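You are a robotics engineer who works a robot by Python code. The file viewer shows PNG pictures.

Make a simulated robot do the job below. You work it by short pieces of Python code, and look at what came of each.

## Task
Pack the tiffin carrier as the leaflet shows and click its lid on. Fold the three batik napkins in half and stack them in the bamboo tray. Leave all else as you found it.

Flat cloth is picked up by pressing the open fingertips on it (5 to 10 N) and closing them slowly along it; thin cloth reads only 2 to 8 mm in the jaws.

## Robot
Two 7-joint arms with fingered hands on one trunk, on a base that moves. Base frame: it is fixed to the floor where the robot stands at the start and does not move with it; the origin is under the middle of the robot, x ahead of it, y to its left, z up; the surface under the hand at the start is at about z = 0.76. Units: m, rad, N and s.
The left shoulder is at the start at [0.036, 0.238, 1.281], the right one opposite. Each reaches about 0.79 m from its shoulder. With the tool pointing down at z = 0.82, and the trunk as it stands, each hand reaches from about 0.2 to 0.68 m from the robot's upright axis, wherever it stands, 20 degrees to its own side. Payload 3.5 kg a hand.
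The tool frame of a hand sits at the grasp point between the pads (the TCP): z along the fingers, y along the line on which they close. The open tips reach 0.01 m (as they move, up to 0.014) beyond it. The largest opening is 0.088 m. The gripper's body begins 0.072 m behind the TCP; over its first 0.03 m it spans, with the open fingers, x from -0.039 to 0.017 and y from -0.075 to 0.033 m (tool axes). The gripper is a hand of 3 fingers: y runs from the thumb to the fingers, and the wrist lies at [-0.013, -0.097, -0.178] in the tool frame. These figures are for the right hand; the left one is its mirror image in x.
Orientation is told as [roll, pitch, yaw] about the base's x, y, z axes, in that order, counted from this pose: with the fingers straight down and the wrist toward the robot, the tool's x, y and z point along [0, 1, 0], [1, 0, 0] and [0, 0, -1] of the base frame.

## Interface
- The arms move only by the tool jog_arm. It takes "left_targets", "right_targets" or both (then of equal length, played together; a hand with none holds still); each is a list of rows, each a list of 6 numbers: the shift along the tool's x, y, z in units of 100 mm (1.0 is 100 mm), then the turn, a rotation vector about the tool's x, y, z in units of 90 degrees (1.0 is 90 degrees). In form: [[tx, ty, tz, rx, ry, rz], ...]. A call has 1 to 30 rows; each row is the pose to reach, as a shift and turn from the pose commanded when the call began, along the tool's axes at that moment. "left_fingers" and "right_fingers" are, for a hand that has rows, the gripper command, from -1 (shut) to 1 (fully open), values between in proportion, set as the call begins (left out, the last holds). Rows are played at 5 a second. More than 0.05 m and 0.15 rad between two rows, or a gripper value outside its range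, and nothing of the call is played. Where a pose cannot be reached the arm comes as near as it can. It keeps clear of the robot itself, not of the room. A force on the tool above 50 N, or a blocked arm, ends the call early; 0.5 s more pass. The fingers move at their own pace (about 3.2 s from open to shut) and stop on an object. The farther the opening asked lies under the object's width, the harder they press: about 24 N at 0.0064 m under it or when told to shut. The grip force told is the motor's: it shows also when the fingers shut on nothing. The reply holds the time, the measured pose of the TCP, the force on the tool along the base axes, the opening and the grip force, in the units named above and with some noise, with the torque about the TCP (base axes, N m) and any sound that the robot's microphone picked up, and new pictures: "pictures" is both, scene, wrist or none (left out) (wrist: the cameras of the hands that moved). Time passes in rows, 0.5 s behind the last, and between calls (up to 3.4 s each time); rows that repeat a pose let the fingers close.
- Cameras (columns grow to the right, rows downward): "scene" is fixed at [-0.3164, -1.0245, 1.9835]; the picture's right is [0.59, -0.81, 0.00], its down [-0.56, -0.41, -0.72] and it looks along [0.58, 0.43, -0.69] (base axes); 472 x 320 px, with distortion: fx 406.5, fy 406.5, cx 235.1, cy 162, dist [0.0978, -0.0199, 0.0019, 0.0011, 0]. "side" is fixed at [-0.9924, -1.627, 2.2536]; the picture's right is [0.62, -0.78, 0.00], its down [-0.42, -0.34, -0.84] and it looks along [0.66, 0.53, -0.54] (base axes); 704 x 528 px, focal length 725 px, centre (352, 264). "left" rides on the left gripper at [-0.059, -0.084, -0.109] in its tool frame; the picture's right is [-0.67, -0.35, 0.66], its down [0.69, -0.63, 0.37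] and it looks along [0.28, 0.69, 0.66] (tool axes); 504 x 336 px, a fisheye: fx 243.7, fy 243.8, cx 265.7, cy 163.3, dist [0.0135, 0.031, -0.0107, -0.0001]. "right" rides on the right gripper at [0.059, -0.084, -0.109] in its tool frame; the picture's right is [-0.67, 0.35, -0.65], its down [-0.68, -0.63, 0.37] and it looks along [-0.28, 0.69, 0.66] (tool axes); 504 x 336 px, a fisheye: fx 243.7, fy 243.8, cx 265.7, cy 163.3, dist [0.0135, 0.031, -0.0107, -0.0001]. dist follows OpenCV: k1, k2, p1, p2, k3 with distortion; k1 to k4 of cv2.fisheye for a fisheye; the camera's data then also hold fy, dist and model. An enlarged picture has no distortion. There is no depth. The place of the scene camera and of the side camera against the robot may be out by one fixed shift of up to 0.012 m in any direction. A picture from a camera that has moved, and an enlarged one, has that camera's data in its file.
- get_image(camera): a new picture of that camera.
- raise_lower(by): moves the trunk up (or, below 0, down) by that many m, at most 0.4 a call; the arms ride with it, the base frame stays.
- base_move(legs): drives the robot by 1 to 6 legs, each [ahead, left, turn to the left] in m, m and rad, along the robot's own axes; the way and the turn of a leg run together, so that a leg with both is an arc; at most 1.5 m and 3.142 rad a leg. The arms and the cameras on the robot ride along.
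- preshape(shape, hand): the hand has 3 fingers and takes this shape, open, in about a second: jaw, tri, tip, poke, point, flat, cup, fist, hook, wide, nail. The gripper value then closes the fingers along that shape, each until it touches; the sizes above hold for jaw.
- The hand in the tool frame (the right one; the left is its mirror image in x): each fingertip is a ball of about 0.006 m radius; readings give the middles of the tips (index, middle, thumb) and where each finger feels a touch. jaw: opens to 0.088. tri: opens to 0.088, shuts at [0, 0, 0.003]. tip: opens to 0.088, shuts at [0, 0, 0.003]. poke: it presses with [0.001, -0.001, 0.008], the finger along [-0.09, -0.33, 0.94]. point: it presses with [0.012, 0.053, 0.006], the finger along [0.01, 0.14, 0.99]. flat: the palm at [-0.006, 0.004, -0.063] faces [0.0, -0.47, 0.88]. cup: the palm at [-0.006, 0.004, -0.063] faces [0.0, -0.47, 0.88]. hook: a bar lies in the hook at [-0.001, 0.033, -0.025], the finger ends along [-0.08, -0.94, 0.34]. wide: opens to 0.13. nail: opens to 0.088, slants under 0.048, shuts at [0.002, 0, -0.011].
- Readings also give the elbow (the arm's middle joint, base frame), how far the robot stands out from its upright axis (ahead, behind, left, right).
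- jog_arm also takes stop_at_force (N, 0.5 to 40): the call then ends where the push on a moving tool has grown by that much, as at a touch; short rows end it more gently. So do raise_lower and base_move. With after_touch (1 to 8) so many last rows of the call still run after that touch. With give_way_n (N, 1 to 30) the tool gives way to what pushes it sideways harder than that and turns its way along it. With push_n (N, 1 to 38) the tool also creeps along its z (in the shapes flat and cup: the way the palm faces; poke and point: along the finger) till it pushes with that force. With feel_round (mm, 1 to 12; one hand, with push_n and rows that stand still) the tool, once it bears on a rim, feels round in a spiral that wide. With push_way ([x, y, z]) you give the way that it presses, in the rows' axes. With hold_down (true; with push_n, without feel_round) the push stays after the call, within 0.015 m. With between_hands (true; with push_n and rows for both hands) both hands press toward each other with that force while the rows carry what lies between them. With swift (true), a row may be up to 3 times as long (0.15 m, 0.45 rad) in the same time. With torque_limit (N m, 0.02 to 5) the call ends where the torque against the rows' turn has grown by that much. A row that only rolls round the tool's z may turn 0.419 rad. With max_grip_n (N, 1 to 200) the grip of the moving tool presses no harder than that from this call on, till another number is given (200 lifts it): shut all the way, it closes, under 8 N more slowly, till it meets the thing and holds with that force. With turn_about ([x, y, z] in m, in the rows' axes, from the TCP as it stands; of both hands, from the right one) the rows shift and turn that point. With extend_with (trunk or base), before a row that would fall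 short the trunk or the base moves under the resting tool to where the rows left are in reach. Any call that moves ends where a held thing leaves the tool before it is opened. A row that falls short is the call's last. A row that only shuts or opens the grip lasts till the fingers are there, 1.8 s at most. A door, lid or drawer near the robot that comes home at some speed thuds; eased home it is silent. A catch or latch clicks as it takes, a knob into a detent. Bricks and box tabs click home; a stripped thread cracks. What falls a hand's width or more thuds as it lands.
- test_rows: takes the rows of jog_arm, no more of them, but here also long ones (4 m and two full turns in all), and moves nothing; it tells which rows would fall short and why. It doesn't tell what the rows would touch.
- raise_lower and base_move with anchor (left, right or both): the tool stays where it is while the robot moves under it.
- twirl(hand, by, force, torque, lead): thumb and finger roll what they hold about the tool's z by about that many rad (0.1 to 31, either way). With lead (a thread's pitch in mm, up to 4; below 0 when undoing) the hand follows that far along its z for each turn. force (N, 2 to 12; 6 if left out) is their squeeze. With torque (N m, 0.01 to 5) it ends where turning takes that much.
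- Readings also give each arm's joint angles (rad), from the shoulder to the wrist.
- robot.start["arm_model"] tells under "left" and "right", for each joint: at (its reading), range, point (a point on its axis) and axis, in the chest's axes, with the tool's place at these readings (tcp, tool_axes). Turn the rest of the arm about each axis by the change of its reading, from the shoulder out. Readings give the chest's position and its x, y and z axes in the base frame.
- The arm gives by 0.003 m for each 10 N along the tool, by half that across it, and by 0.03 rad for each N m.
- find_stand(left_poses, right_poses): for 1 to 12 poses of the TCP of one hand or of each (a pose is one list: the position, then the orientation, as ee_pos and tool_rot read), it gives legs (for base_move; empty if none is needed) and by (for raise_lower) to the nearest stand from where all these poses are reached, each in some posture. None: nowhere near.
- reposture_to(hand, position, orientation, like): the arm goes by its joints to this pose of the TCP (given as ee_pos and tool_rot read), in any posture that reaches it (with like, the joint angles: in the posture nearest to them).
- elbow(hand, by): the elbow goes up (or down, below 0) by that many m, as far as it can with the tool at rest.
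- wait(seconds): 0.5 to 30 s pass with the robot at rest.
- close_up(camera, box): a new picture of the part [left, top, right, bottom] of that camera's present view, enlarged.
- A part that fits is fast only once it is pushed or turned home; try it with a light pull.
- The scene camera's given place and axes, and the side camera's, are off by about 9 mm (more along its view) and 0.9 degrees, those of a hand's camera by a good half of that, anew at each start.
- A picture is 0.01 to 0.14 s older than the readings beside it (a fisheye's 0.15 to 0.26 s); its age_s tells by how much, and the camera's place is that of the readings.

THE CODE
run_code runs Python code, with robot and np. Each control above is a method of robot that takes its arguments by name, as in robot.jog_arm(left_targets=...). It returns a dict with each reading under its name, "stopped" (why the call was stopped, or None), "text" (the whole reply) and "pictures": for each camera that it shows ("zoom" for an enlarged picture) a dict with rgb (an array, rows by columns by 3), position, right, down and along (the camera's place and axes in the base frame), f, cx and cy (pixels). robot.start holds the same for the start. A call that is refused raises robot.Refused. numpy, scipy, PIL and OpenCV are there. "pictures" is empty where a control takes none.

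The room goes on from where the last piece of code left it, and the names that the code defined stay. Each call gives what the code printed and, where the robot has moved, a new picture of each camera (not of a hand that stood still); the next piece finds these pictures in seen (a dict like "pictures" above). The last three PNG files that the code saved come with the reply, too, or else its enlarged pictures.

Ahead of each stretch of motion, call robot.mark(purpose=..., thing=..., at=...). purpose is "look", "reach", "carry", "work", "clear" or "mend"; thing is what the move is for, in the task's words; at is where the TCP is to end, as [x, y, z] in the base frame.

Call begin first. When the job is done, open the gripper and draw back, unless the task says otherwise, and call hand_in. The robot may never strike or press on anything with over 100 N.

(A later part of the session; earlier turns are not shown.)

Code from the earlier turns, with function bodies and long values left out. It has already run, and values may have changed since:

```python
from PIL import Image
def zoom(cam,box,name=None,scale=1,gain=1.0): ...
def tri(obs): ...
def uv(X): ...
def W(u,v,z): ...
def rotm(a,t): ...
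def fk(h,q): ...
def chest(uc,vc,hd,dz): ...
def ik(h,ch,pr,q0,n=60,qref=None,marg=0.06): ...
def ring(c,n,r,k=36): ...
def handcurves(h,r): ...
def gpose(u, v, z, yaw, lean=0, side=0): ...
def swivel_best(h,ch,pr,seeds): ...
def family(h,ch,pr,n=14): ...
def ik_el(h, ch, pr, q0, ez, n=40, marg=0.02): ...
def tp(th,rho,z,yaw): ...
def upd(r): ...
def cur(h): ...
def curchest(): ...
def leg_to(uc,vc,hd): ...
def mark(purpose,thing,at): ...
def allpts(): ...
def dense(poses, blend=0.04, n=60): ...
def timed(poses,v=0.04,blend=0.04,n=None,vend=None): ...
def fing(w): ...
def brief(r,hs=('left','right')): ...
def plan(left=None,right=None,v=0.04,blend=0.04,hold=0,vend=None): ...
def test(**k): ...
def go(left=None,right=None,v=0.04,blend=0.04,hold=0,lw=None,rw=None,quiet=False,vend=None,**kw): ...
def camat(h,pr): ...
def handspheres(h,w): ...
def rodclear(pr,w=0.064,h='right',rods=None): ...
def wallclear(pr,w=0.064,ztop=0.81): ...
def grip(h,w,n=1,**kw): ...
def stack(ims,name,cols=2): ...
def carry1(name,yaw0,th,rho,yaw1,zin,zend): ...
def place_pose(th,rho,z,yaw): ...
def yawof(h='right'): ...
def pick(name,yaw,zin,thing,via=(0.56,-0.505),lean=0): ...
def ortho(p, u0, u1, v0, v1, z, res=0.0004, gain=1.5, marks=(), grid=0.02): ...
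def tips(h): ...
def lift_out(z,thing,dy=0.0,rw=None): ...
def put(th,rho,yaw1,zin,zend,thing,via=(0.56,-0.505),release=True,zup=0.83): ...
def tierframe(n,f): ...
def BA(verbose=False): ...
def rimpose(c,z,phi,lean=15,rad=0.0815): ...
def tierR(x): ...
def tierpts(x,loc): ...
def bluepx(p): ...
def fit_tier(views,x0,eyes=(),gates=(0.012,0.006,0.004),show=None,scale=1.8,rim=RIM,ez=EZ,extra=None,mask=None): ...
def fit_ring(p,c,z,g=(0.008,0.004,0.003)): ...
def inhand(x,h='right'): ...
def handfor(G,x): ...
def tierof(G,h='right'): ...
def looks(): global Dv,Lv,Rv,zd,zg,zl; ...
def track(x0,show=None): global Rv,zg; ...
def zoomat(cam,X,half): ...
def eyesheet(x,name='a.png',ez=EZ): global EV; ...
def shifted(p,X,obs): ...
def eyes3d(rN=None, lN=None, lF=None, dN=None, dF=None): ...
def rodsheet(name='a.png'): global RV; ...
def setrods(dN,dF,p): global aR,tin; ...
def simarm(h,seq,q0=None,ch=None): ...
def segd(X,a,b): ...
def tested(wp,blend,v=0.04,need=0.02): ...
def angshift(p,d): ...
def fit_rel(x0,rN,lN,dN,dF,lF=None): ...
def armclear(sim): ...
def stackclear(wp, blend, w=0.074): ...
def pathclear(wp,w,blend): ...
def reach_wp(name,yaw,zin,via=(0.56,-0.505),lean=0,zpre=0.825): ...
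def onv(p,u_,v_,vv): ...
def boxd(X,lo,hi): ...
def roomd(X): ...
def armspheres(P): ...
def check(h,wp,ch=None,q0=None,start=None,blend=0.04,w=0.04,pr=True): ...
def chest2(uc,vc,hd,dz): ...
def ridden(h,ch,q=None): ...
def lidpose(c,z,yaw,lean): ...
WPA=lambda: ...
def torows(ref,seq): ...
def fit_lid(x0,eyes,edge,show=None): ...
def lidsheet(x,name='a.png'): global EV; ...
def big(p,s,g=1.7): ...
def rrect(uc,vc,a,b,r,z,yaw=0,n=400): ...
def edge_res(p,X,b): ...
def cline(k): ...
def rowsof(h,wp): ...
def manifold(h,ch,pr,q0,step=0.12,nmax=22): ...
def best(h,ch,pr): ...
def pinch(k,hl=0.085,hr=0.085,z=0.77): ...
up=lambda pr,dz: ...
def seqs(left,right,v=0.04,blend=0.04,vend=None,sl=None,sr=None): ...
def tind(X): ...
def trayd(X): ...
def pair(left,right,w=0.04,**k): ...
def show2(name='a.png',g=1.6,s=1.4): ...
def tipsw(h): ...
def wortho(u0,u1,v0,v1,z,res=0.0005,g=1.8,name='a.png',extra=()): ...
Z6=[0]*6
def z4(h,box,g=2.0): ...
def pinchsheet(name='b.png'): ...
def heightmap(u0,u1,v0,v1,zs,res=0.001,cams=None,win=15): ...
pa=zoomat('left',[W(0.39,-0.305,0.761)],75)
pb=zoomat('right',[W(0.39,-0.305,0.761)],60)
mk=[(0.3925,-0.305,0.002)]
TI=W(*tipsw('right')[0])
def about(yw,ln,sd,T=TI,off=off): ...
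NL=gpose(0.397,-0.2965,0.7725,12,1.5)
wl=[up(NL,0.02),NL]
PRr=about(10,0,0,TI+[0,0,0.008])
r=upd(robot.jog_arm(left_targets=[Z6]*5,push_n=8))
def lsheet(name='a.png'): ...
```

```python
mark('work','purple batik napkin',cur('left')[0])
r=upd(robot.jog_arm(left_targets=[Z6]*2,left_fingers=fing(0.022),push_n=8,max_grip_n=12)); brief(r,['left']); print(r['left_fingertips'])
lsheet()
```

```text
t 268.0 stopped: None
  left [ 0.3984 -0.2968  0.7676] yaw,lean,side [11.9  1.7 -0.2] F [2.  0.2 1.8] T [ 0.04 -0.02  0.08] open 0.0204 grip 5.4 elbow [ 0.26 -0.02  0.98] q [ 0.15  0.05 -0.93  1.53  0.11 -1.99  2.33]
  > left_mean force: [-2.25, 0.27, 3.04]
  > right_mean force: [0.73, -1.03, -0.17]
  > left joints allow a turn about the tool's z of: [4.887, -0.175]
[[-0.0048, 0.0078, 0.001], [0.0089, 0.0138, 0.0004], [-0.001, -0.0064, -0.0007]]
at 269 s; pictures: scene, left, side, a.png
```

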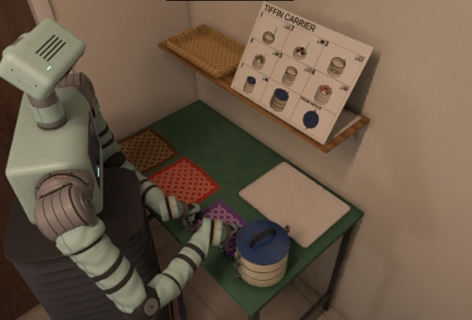

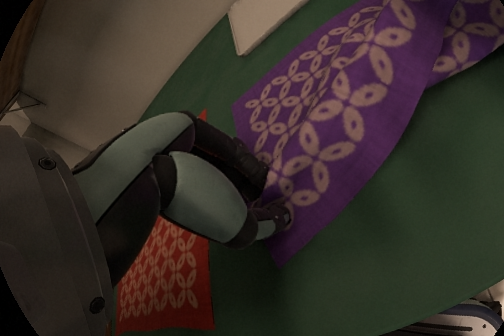

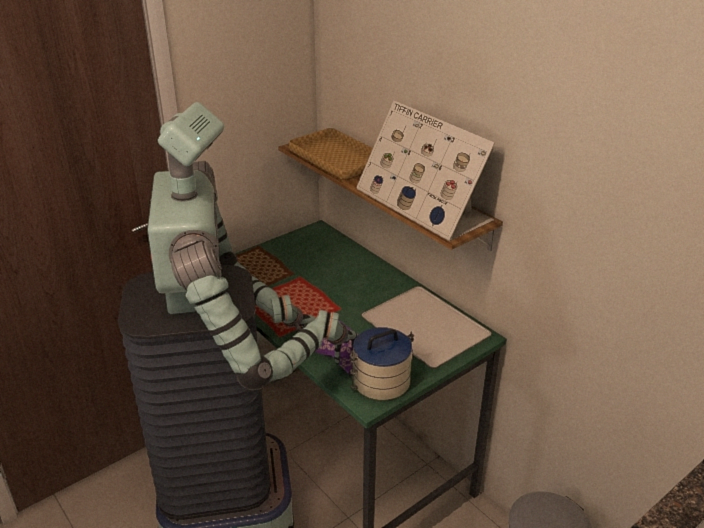

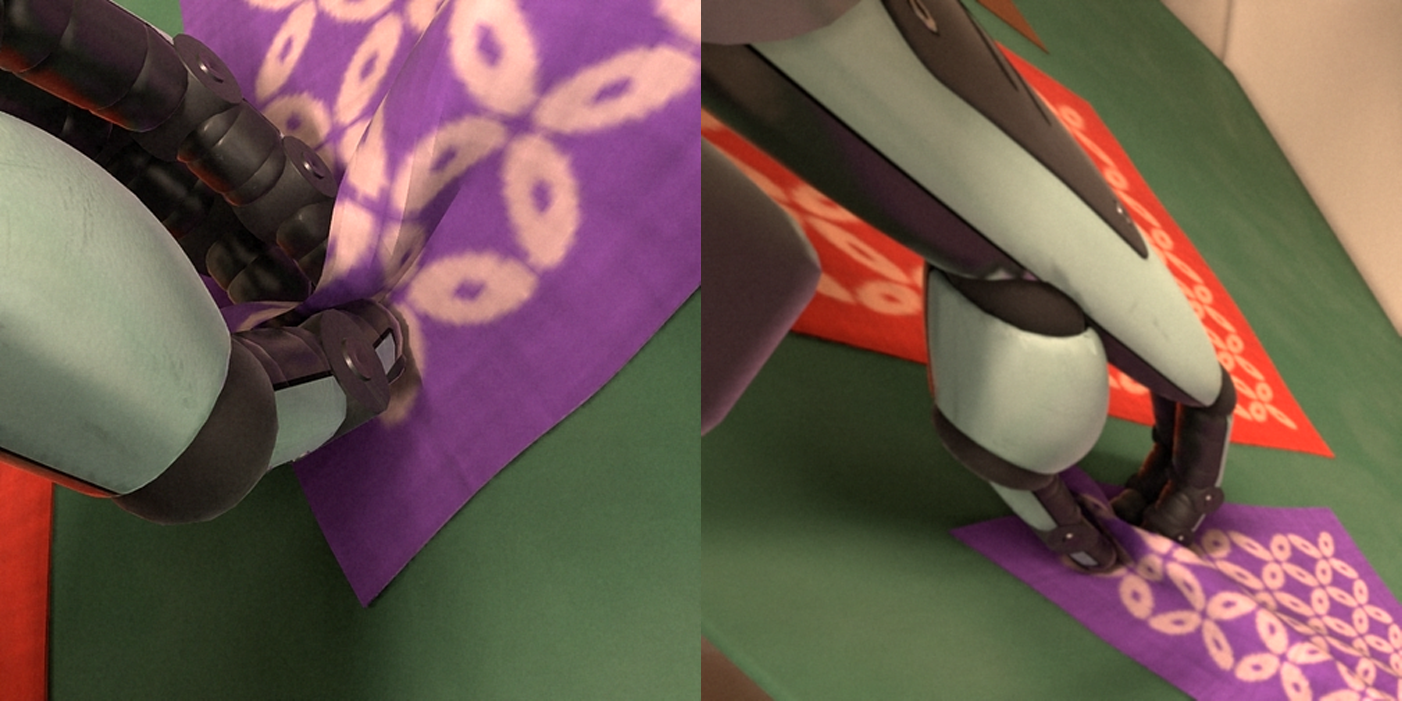

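```python
r=upd(robot.jog_arm(left_targets=[Z6]*1,left_fingers=-1,push_n=6,max_grip_n=12)); brief(r,['left']); print(r['left_fingertips'])
lsheet()
```

```text
t 269.6 stopped: None
  left [ 0.3977 -0.2968  0.7685] yaw,lean,side [11.9  1.9 -0.2] F [0.8 1.4 4.1] T [-0.16 -0.06 -0.03] open 0.0099 grip 12.0 elbow [ 0.26 -0.02  0.98] q [ 0.15  0.05 -0.93  1.53  0.11 -2.    2.33]
  > left joints allow a turn about the tool's z of: [4.887, -0.175]
[[-0.0048, 0.0055, 0.0022], [0.009, 0.0067, 0.0023], [-0.0013, -0.0047, -0.0002]]
at 270 s; pictures: scene, left, side, a.png
```

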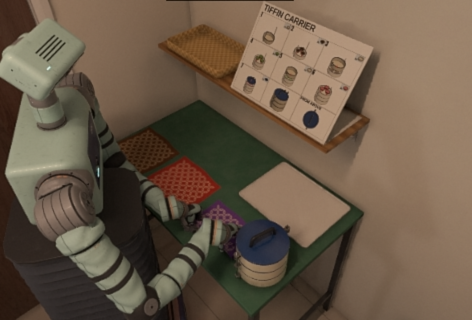

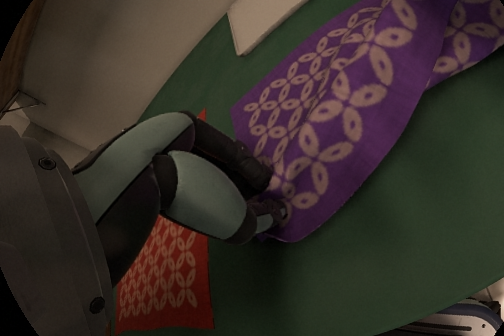

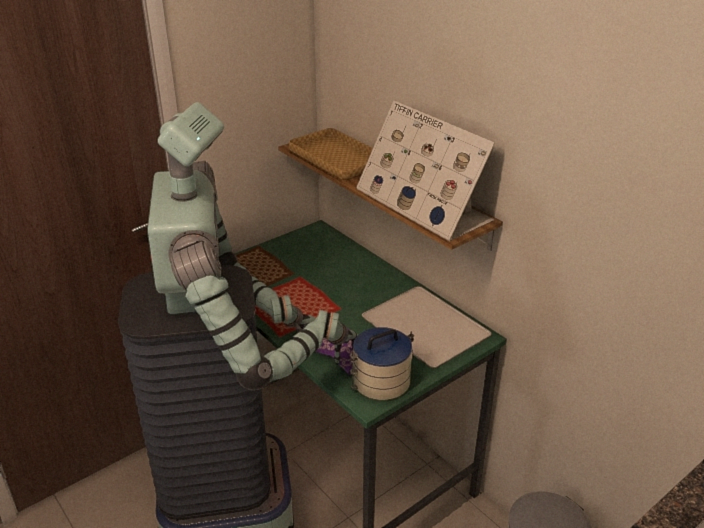

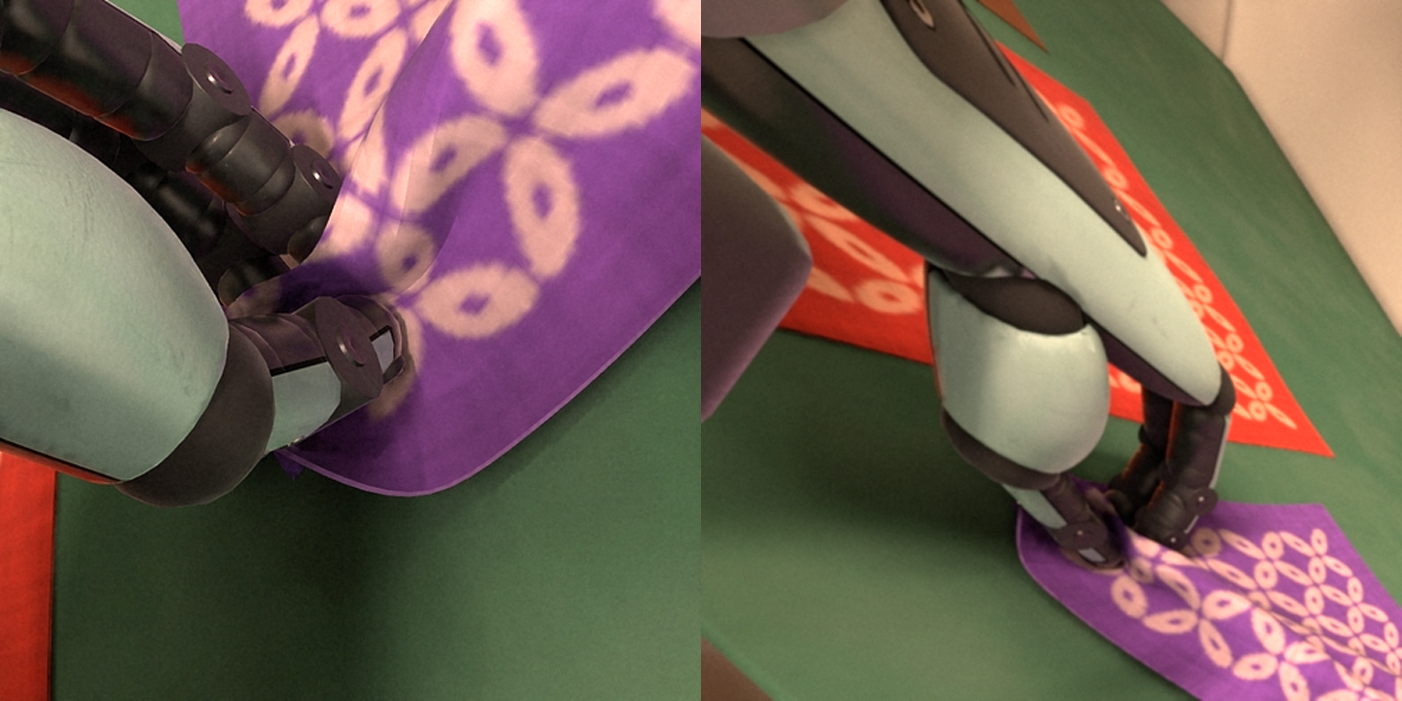

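```python
wl=[gpose(0.405,-0.292,0.80,10,1),gpose(0.44,-0.275,0.865,4),gpose(0.555,-0.268,0.945,0,3)]
wr=[gpose(0.43,-0.462,0.85,7),gpose(0.465,-0.449,0.92,2),gpose(0.555,-0.445,0.995,0,5)]
check('left',wl); check('right',wr); pair(wl,wr,w=0.04,v=0.018)
test(left=wl,right=wr,v=0.018)
mark('mend','purple batik napkin',wr[-1][0])
r=go(left=wl,right=wr,v=0.018,vend=0.004,rw=0)
show2('a.png')
z1=zoom('side',[280,250,420,390],'b.png',gain=1.6)
```

```text
left arm {} hand {'table': 0.005} err 0.0 margin 0.45(j2) |q6|min 2.01 q [ 0.38  0.23 -0.51  1.93  0.53 -2.21  1.81] elbow [ 0.36 -0.01  1.  ]
right arm {'tiffin': 0.051} hand {'table': 0.049, 'tiffin': -0.004} err 0.0 margin 0.64(j2) |q6|min 1.08 q [ 0.77  0.24 -0.58  1.56  0.85 -1.52  0.8 ] elbow [ 0.18 -0.54  1.07]
16 rows; min gap hands,tiffin,tray [0.028 0.01  0.299] at rows [ 2  0 15]
16 rows; every row is in reach
left fingertips at the last pose, as now bent (base frame): [[0.493, -0.382, 0.94], [0.495, -0.37, 0.941], [0.483, -0.376, 0.942]]
right fingertips at the last pose, as now bent (base frame): [[0.49, -0.553, 0.995], [0.487, -0.567, 0.995], [0.412, -0.542, 0.99]]
t 274.7 stopped: None
  left [ 0.5557 -0.2673  0.9429] yaw,lean,side [-0.1  3.   0.1] F [-0.7  1.1  0.2] T [-0.25 -0.04 -0.1 ] open 0.0048 grip 11.5 elbow [ 0.36 -0.01  1.  ] q [ 0.36  0.24 -0.51  1.94  0.53 -2.21  1.8 ]
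  right [ 0.5557 -0.4443  0.9947] yaw,lean,side [ 0.2  4.6 -0.2] F [ 0.6 -0.7 -1. ] T [-0.04 -0.01  0.14] open 0.0 grip 2.6 elbow [ 0.18 -0.54  1.07] q [ 0.78  0.23 -0.58  1.57  0.85 -1.55  0.8 ]
  > left joints allow a turn about the tool's z of: [5.061, -0.524]
  > right joints allow a turn about the tool's z of: [1.047, -1.745]
at 275 s; pictures: scene, right, left, side, a.png, b.png
```

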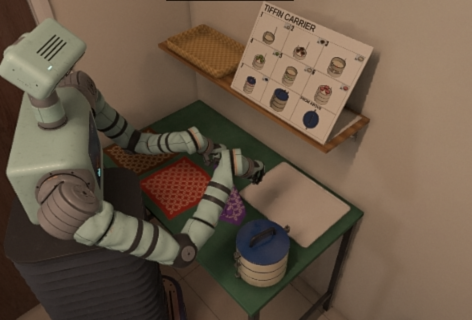

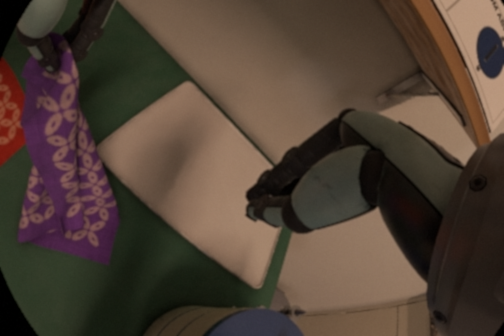

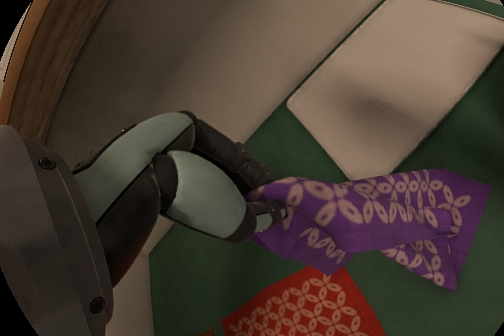

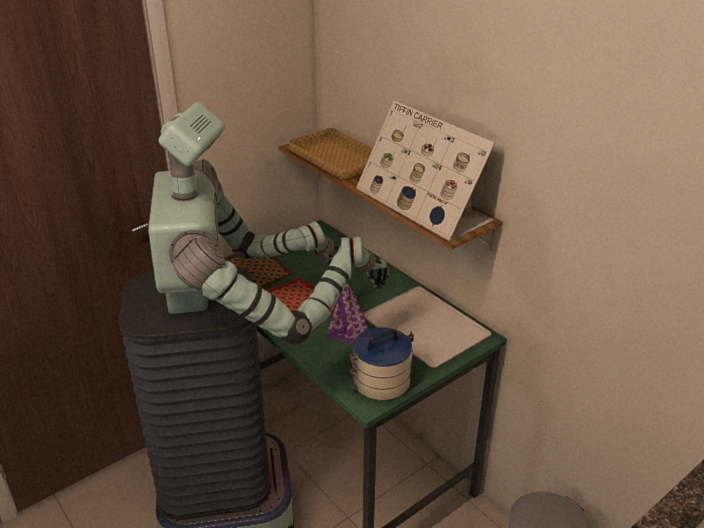

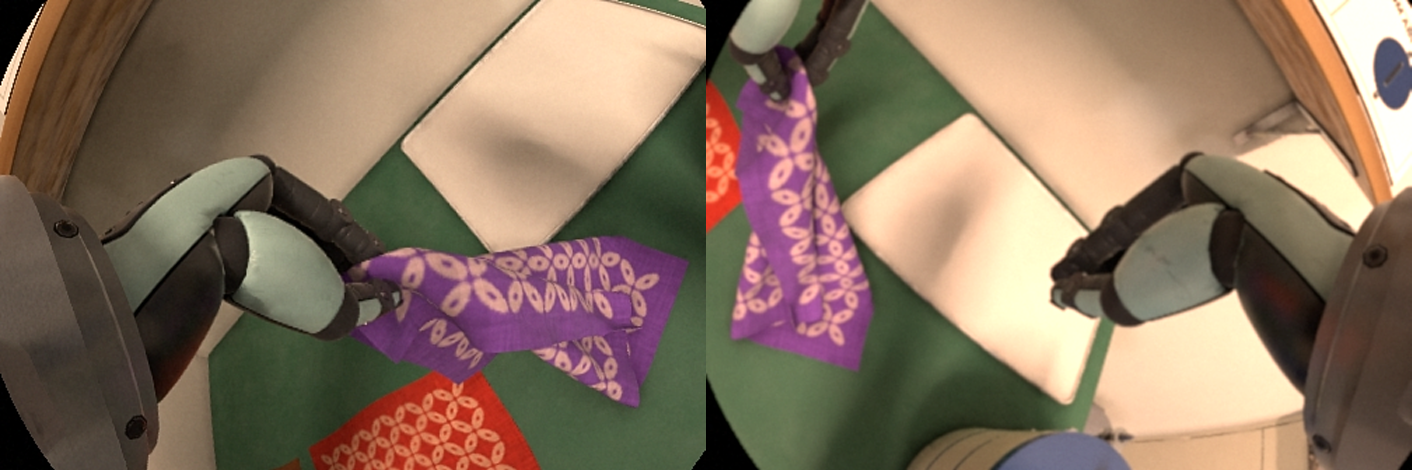

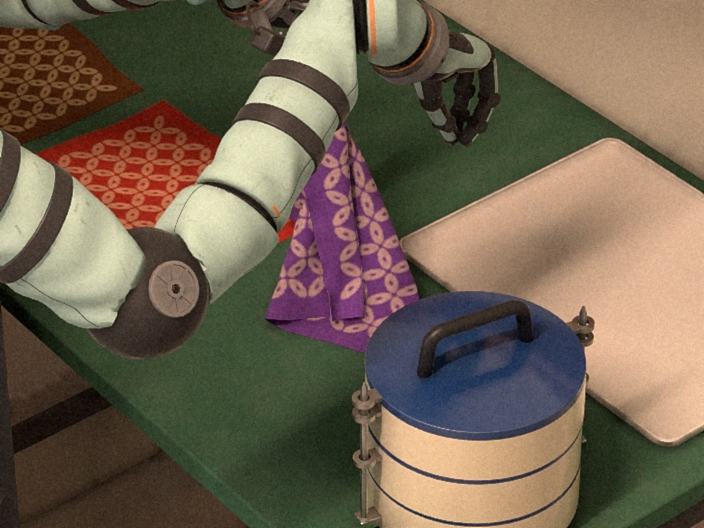

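```python
T=W(0.53,-0.30,0.83)
PA=zoomat('left',[T],110); PB=zoomat('right',[T],110); PC=zoomat('scene',[T],40); PD=zoomat('side',[T],48)
def sheet4(ps,name,g=2.0):
    ims=[]
    for p in ps:
        im=big(p,1,float(g)); o=np.zeros((528,704,3),np.uint8); o[:im.shape[0],:im.shape[1]]=im; ims.append(o)
    stack(ims,name)
Image.fromarray(np.hstack([big(PA,1.4,2.2),big(PB,1.4,2.2)])).save('a.png')
Image.fromarray(np.vstack([big(PC,2,2.0)[:,:944],big(PD,1.341,2.0)[:,:944]])).save('b.png')
print(PC['rgb'].shape,PD['rgb'].shape)
```

```text
(319, 472, 3) (528, 704, 3)
at 275 s; pictures: a.png, b.png
```

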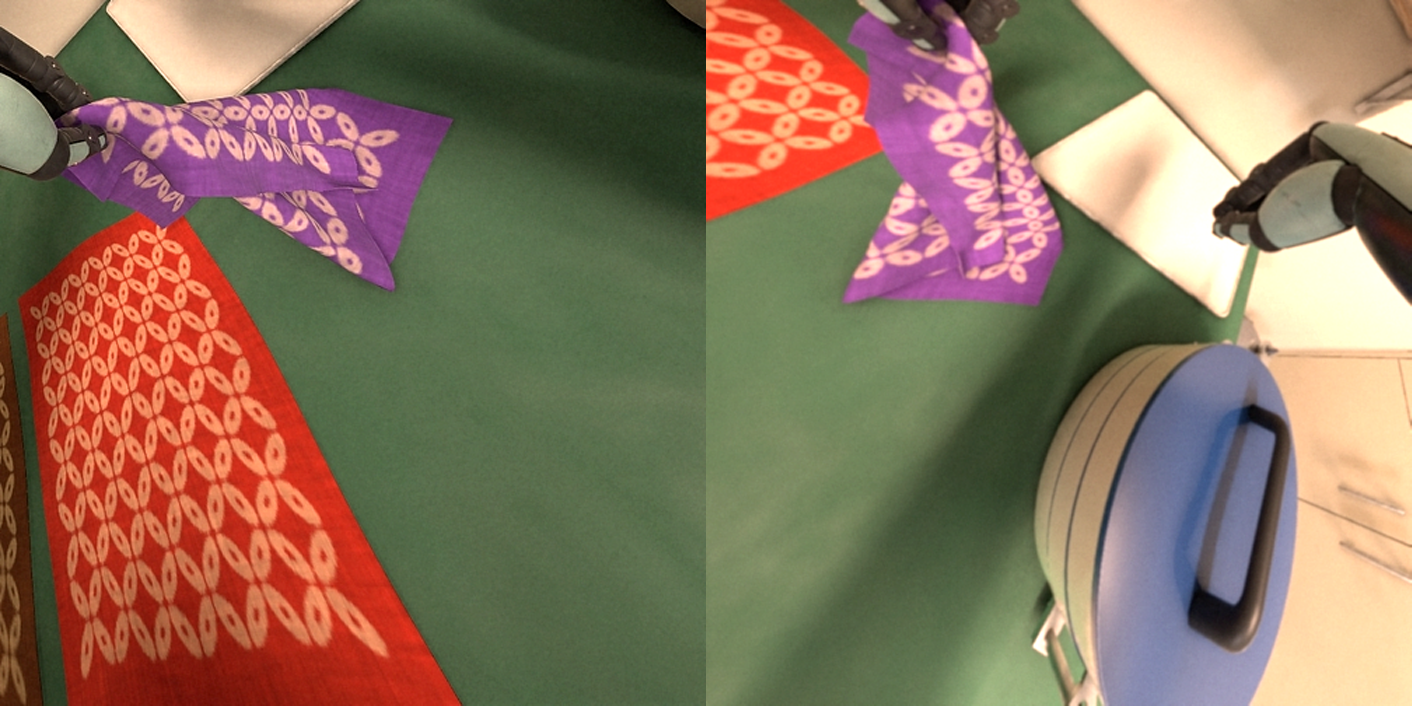

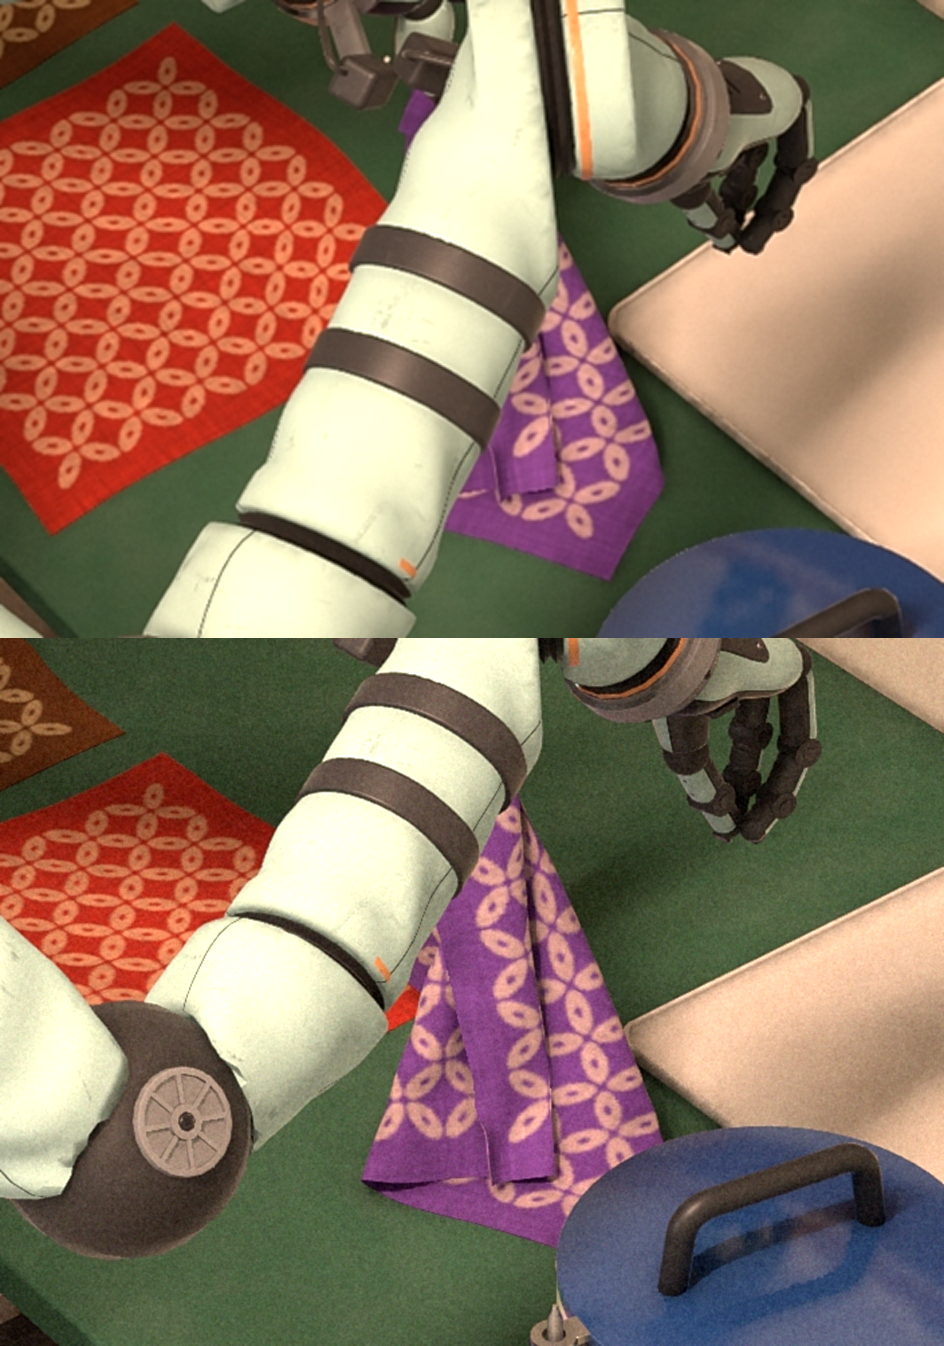

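```python
def o4(a=None,b=None,c=None,d=None):
    o=[]
    if a: o.append((PA,a[0]/1.4,a[1]/1.4))
    if b: o.append((PB,(b[0]-706)/1.4,b[1]/1.4))
    if c: o.append((PC,c[0]/2,c[1]/2))
    if d: o.append((PD,d[0]/1.341,(d[1]-638)/1.341))
    X,e=tri(o); return uv(X).round(4),e
print('NRc',o4((355,187),(962,277),(498,500),(493,1184)))
print('strip2',o4((355,148),(1002,262),(555,489),(555,1177)))
print('FRc',o4((452,119),(1039,305),(610,580)))
print('tipL',o4((394,290),(845,302),None,(361,1180)))
print('far',o4((340,89),(1064,240),(664,478),(664,1140)))
print('petal',o4((318,160),(987,238),(530,436),(524,1124)))
print('fl2',o4(None,(975,168),None,(525,975)))
```

```text
NRc (array([ 0.5037, -0.3455,  0.7632]), [0.0044, 0.0042, 0.0018, 0.0008])
strip2 (array([ 0.5246, -0.3621,  0.7682]), [0.0011, 0.0005, 0.0012, 0.0005])
FRc (array([ 0.5117, -0.4142,  0.7598]), [0.0005, 0.0015, 0.001])
tipL (array([ 0.4568, -0.3139,  0.7702]), [0.0006, 0.0011, 0.0016])
far (array([ 0.5645, -0.389 ,  0.7776]), [0.0051, 0.0043, 0.0072, 0.006])
petal (array([ 0.5289, -0.3383,  0.7818]), [0.0011, 0.002, 0.0004, 0.0018])
fl2 (array([ 0.5602, -0.2943,  0.8221]), [0.002, 0.002])
at 275 s; pictures: none, as the robot has not moved
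```

```python
wl=[gpose(0.52,-0.267,0.985,0,2),gpose(0.44,-0.267,1.01,0,0)]
wr=[gpose(0.50,-0.44,0.96,0,2,3),gpose(0.43,-0.40,0.87,0,0,12)]
check('left',wl); check('right',wr); pair(wl,wr,w=0.05,v=0.014)
test(left=wl,right=wr,v=0.014)
mark('mend','purple batik napkin',wr[-1][0])
r=go(left=wl,right=wr,v=0.014,vend=0.003,rw=0.05)
def look4(T,hw=(110,110,40,48)):
    global PA,PB,PC,PD
    PA=zoomat('left',[T],hw[0]); PB=zoomat('right',[T],hw[1]); PC=zoomat('scene',[T],hw[2]); PD=zoomat('side',[T],hw[3])
    Image.fromarray(np.hstack([big(PA,1.4,2.2),big(PB,1.4,2.2)])).save('a.png')
    Image.fromarray(np.vstack([big(PC,2,2.0)[:,:944],big(PD,1.341,2.0)[:,:944]])).save('b.png')
look4(W(0.46,-0.29,0.84))
```

```text
left arm {} hand {} err 0.0001 margin 0.13(j6) |q6|min 2.24 q [ 0.19 -0.16 -0.57  2.25  0.47 -2.73  1.85] elbow [ 0.25 -0.07  0.99]
right arm {} hand {'tiffin': 0.049} err 0.0002 margin 0.64(j2) |q6|min 1.32 q [ 0.33  0.33 -0.67  1.79  0.79 -1.32  0.76] elbow [ 0.06 -0.53  1.  ]
15 rows; min gap hands,tiffin,tray [0.023 0.068 0.289] at rows [ 3 14  4]
15 rows; every row is in reach
left fingertips at the last pose, as now bent (base frame): [[0.378, -0.358, 1.007], [0.381, -0.343, 1.009], [0.37, -0.351, 1.009]]
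right fingertips at the last pose, as now bent (base frame): [[0.341, -0.475, 0.868], [0.337, -0.488, 0.865], [0.332, -0.478, 0.868]]
t 279.0 stopped: None
  left [ 0.4394 -0.2669  1.0096] yaw,lean,side [-0.2 -0.   0.1] F [-0.2  0.8 -1.1] T [-0.02 -0.09 -0.11] open 0.0048 grip 11.9 elbow [ 0.26 -0.07  0.98] q [ 0.21 -0.11 -0.58  2.26  0.63 -2.86  2.01]
  right [ 0.4304 -0.3991  0.8692] yaw,lean,side [-0.5  0.3 11.8] F [ 1.7 -2.   1.2] T [0.31 0.22 0.26] open 0.0493 grip 0.1 elbow [ 0.06 -0.52  1.  ] q [ 0.33  0.32 -0.67  1.79  0.77 -1.32  0.78]
  > left joints allow a turn about the tool's z of: [6.283, 0.0]
  > right joints allow a turn about the tool's z of: [0.873, -4.538]
at 279 s; pictures: scene, right, left, side, a.png, b.png
```

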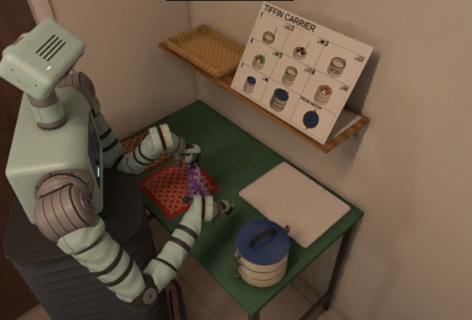

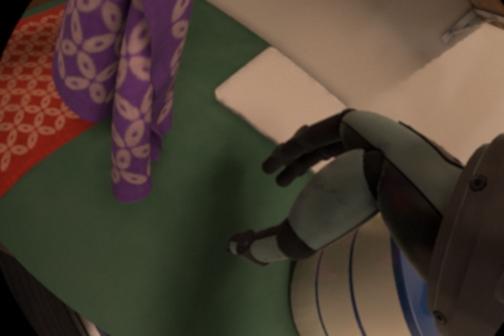

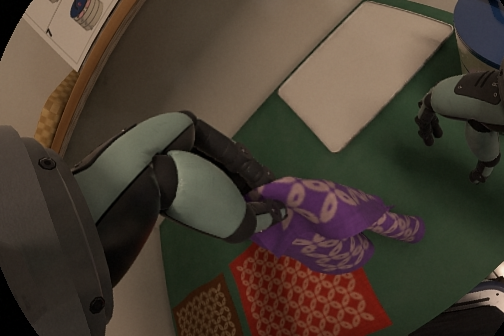

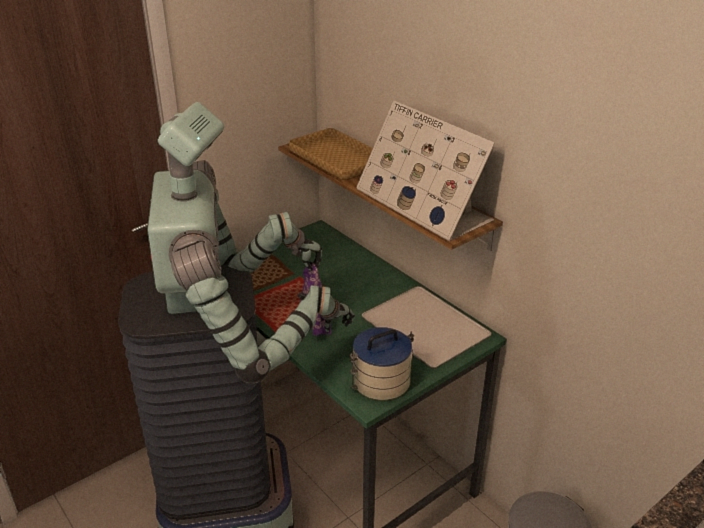

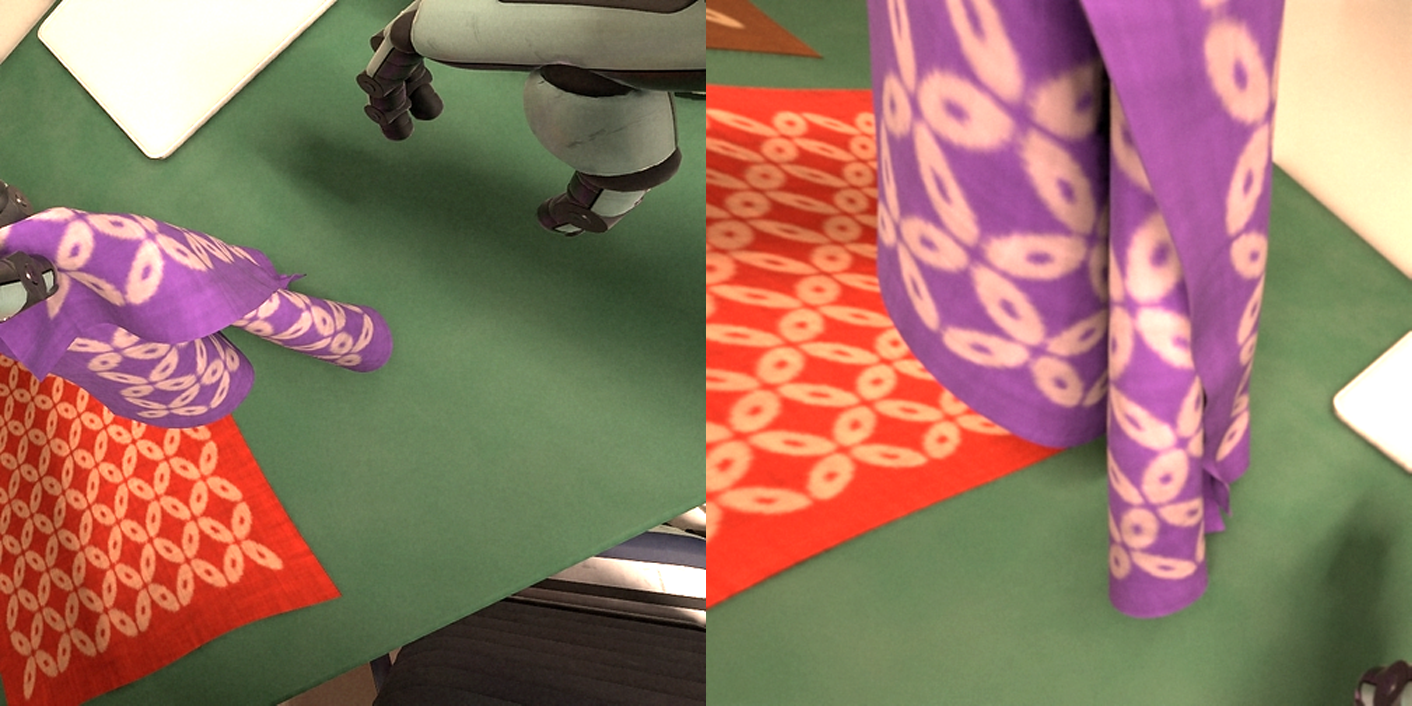

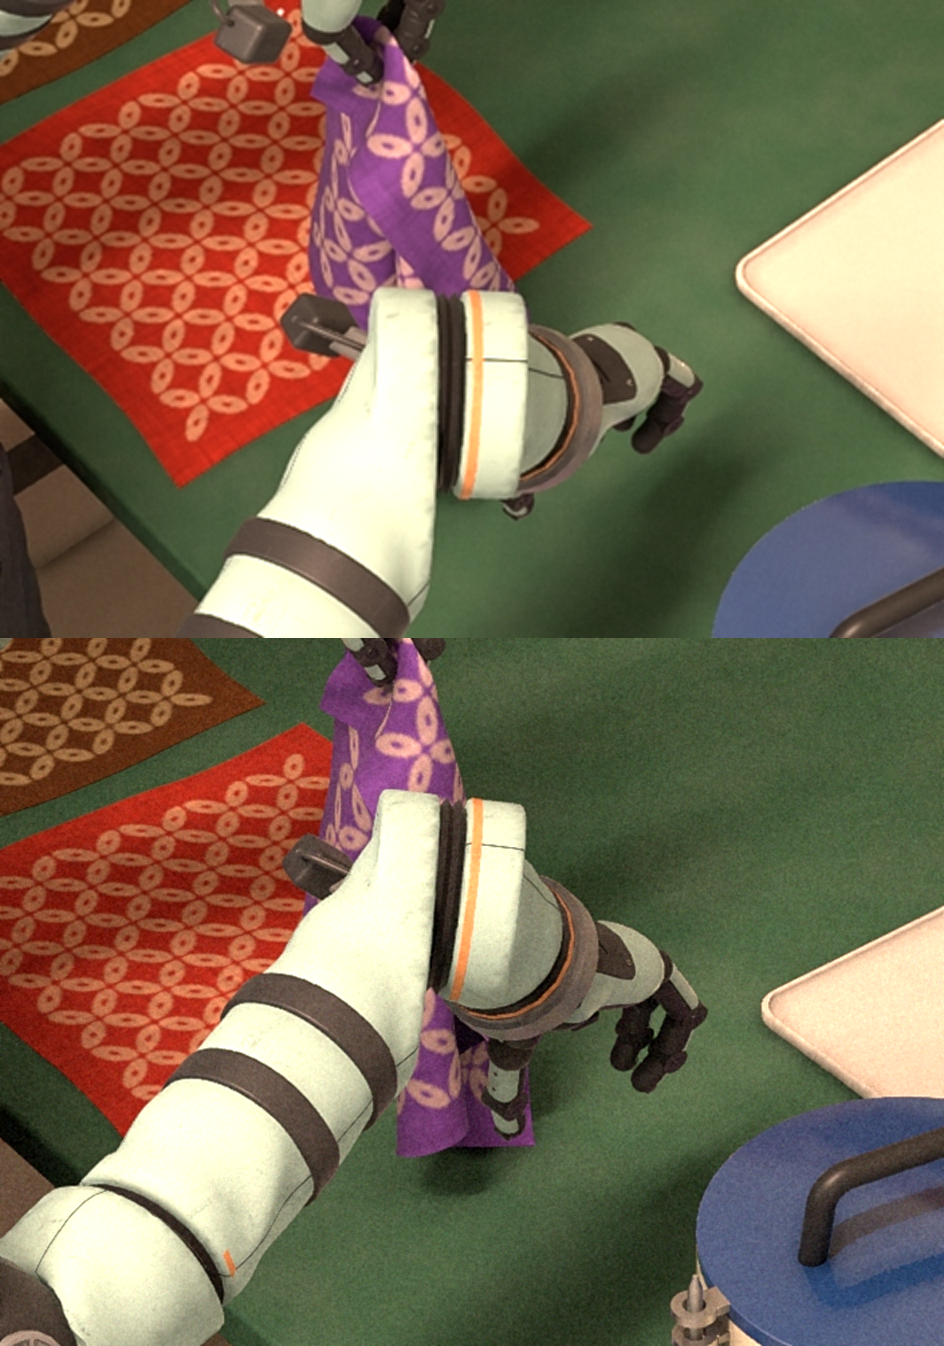

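```python
print(o4((303,275),(1222,475)),o4((303,275),(1248,468)),o4((303,275),(1207,455)))
X=W(*o4((303,275),(1230,472))[0])
look4(X+[0,0,0.01],(40,55,22,26))
```

```text
(array([ 0.4402, -0.3178,  0.854 ]), [0.0007, 0.0007]) (array([ 0.4397, -0.3213,  0.8627]), [0.0033, 0.0033]) (array([ 0.4337, -0.3167,  0.8691]), [0.0028, 0.0028])
at 279 s; pictures: a.png, b.png
```

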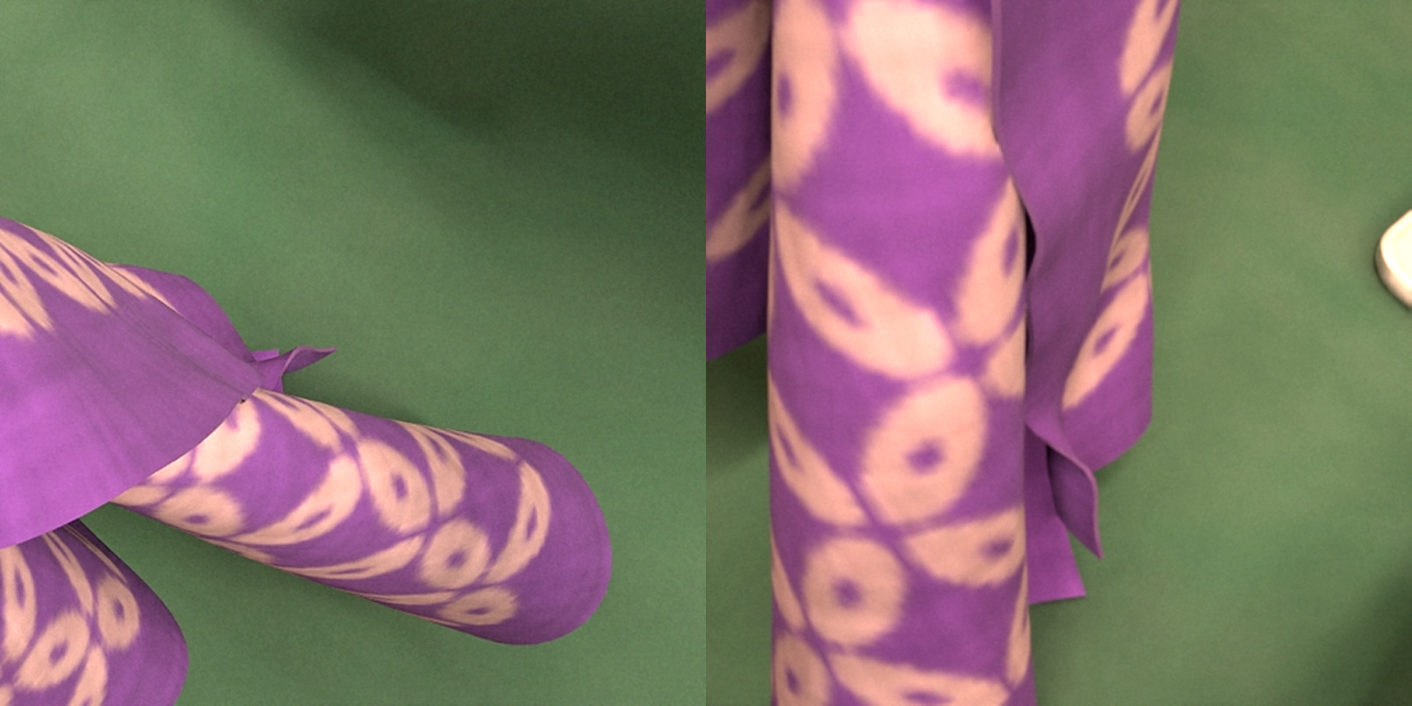

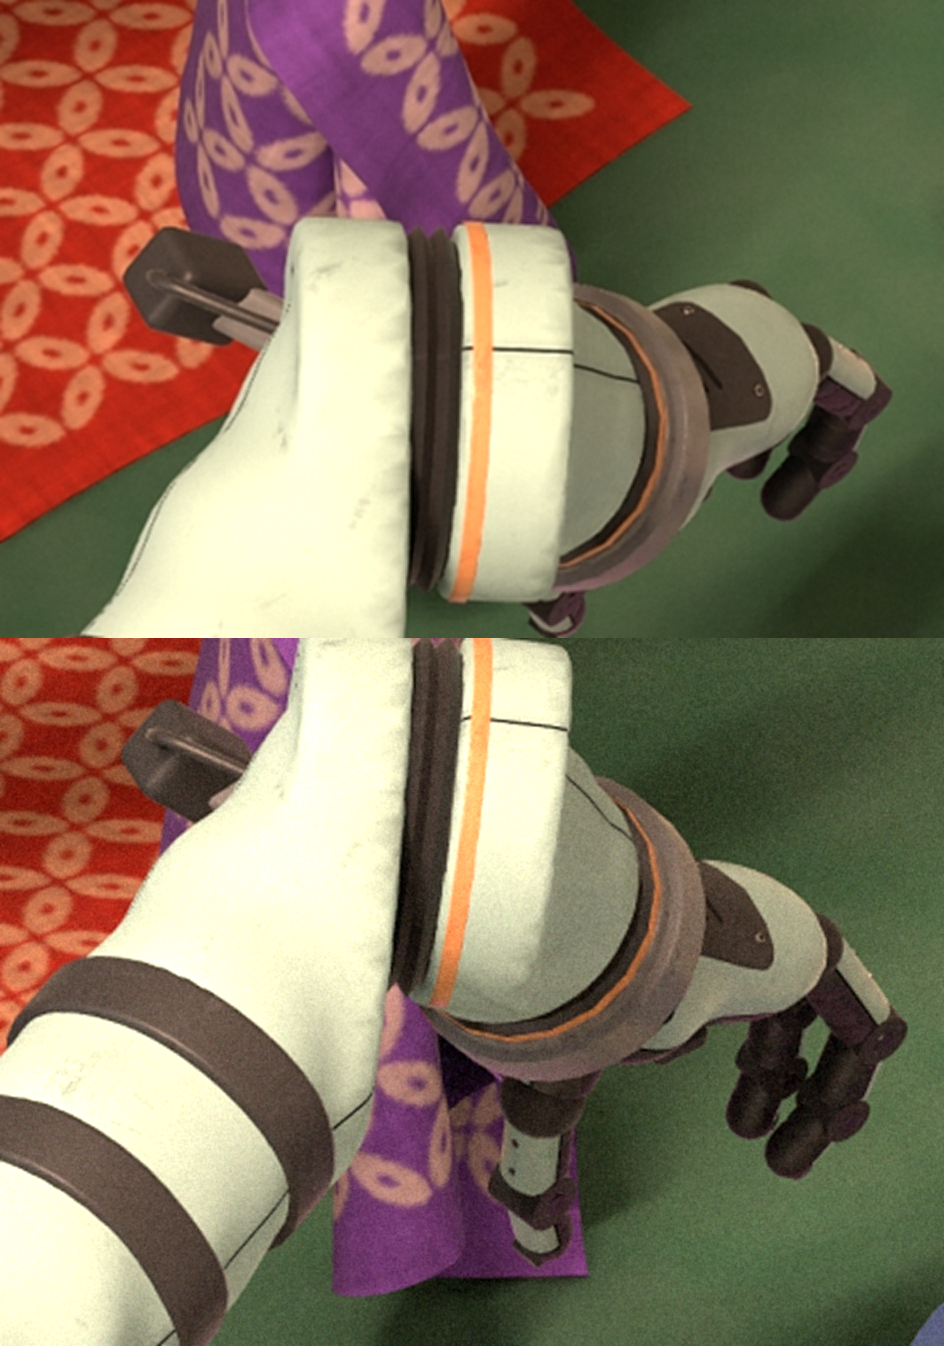

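```python
print('tip',o4((336,350),(1102,558)))
for pb in ((1095,480),(1060,450),(1027,425),(1050,505)):
    print(pb,[o4(pa,pb) for pa in ((295,347),(283,375),(258,388))])
print('strip far',o4((185,277),(1150,420)))
print('FRc',o4(None,(1085,597),None,(587,1275)))
print('tube pts',o4((395,487),(925,455)),o4((455,555),(850,590)),o4((455,555),(925,455)),o4((395,487),(1000,545)))
print('edge',o4((243,400),(1030,230)),o4((243,400),(1027,425)))
```

```text
tip (array([ 0.4542, -0.3189,  0.8129]), [0.0003, 0.0003])
(1095, 480) [(array([ 0.4522, -0.3148,  0.8321]), [0.0003, 0.0003]), (array([ 0.4521, -0.3122,  0.8298]), [0.0029, 0.0029]), (array([ 0.4562, -0.3085,  0.8227]), [0.0045, 0.0045])]
(1060, 450) [(array([ 0.447 , -0.3136,  0.8429]), [0.0019, 0.0019]), (array([ 0.4475, -0.3107,  0.8396]), [0.0005, 0.0005]), (array([ 0.4516, -0.307 ,  0.8323]), [0.002, 0.002])]
(1027, 425) [(array([ 0.4426, -0.3126,  0.8517]), [0.0037, 0.0037]), (array([ 0.4434, -0.3097,  0.8478]), [0.0014, 0.0014]), (array([ 0.4475, -0.306 ,  0.8404]), [0.0001, 0.0001])]
(1050, 505) [(array([ 0.4535, -0.3122,  0.8217]), [0.0029, 0.0029]), (array([ 0.4544, -0.309 ,  0.8171]), [0.0003, 0.0003]), (array([ 0.4594, -0.3049,  0.8077]), [0.0013, 0.0013])]
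strip far (array([ 0.4791, -0.3088,  0.8178]), [0.0002, 0.0002])
FRc (array([ 0.4771, -0.3094,  0.7608]), [0.0007, 0.0007])
tube pts (array([ 0.4173, -0.3124,  0.8674]), [0.0002, 0.0002]) (array([ 0.4109, -0.3107,  0.8451]), [0.0, 0.0]) (array([ 0.4063, -0.3154,  0.8807]), [0.004, 0.004]) (array([ 0.4259, -0.314 ,  0.8423]), [0.0038, 0.0038])
edge (array([ 0.4326, -0.3077,  0.8881]), [0.0016, 0.0016]) (array([ 0.4497, -0.3034,  0.8361]), [0.0012, 0.0012])
at 279 s; pictures: none, as the robot has not moved
```

```python
wl=[gpose(0.443,-0.275,0.992,-2,4),gpose(0.452,-0.322,0.987,-5,8)]
wr=[gpose(0.46,-0.432,0.825,3,0,6)]
check('left',wl); check('right',wr); pair(wl,wr,w=0.045,v=0.009)
test(left=wl,right=wr,v=0.009)
mark('mend','purple batik napkin',wr[-1][0])
r=go(left=wl,right=wr,v=0.009,vend=0.003,rw=0.042)
look4(W(0.465,-0.36,0.805),(55,85,26,30))
```

```text
left arm {} hand {} err 0.0 margin 0.04(j6) |q6|min 2.61 q [ 0.4   0.07 -0.78  2.06  0.58 -2.61  2.12] elbow [ 0.33 -0.05  1.  ]
right arm {'tiffin': 0.048} hand {'tiffin': 0.018} err 0.0001 margin 0.72(j2) |q6|min 1.12 q [ 0.43  0.32 -0.71  1.53  0.74 -1.12  0.58] elbow [ 0.09 -0.53  1.02]
9 rows; min gap hands,tiffin,tray [0.072 0.034 0.345] at rows [8 8 0]
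9 rows; every row is in reach
left fingertips at the last pose, as now bent (base frame): [[0.379, -0.415, 0.985], [0.383, -0.401, 0.987], [0.371, -0.407, 0.986]]
right fingertips at the last pose, as now bent (base frame): [[0.392, -0.517, 0.823], [0.39, -0.532, 0.821], [0.329, -0.513, 0.823]]
t 281.8 stopped: None
  left [ 0.4521 -0.3222  0.9874] yaw,lean,side [-4.9  7.6 -0.3] F [-1.   0.4  2.1] T [ 0.05  0.14 -0.05] open 0.0048 grip 12.6 elbow [ 0.32 -0.06  1.  ] q [ 0.38  0.05 -0.77  2.08  0.55 -2.59  2.08]
  right [ 0.4601 -0.4318  0.8246] yaw,lean,side [ 3.3 -0.2  6.5] F [0.6 0.2 0.9] T [-0.09  0.18  0.05] open 0.0417 grip 0.1 elbow [ 0.08 -0.53  1.01] q [ 0.43  0.32 -0.71  1.53  0.75 -1.13  0.58]
  > left joints allow a turn about the tool's z of: [6.109, -0.175]
  > right joints allow a turn about the tool's z of: [0.873, -1.745]
at 283 s; pictures: scene, right, left, side, a.png, b.png
```

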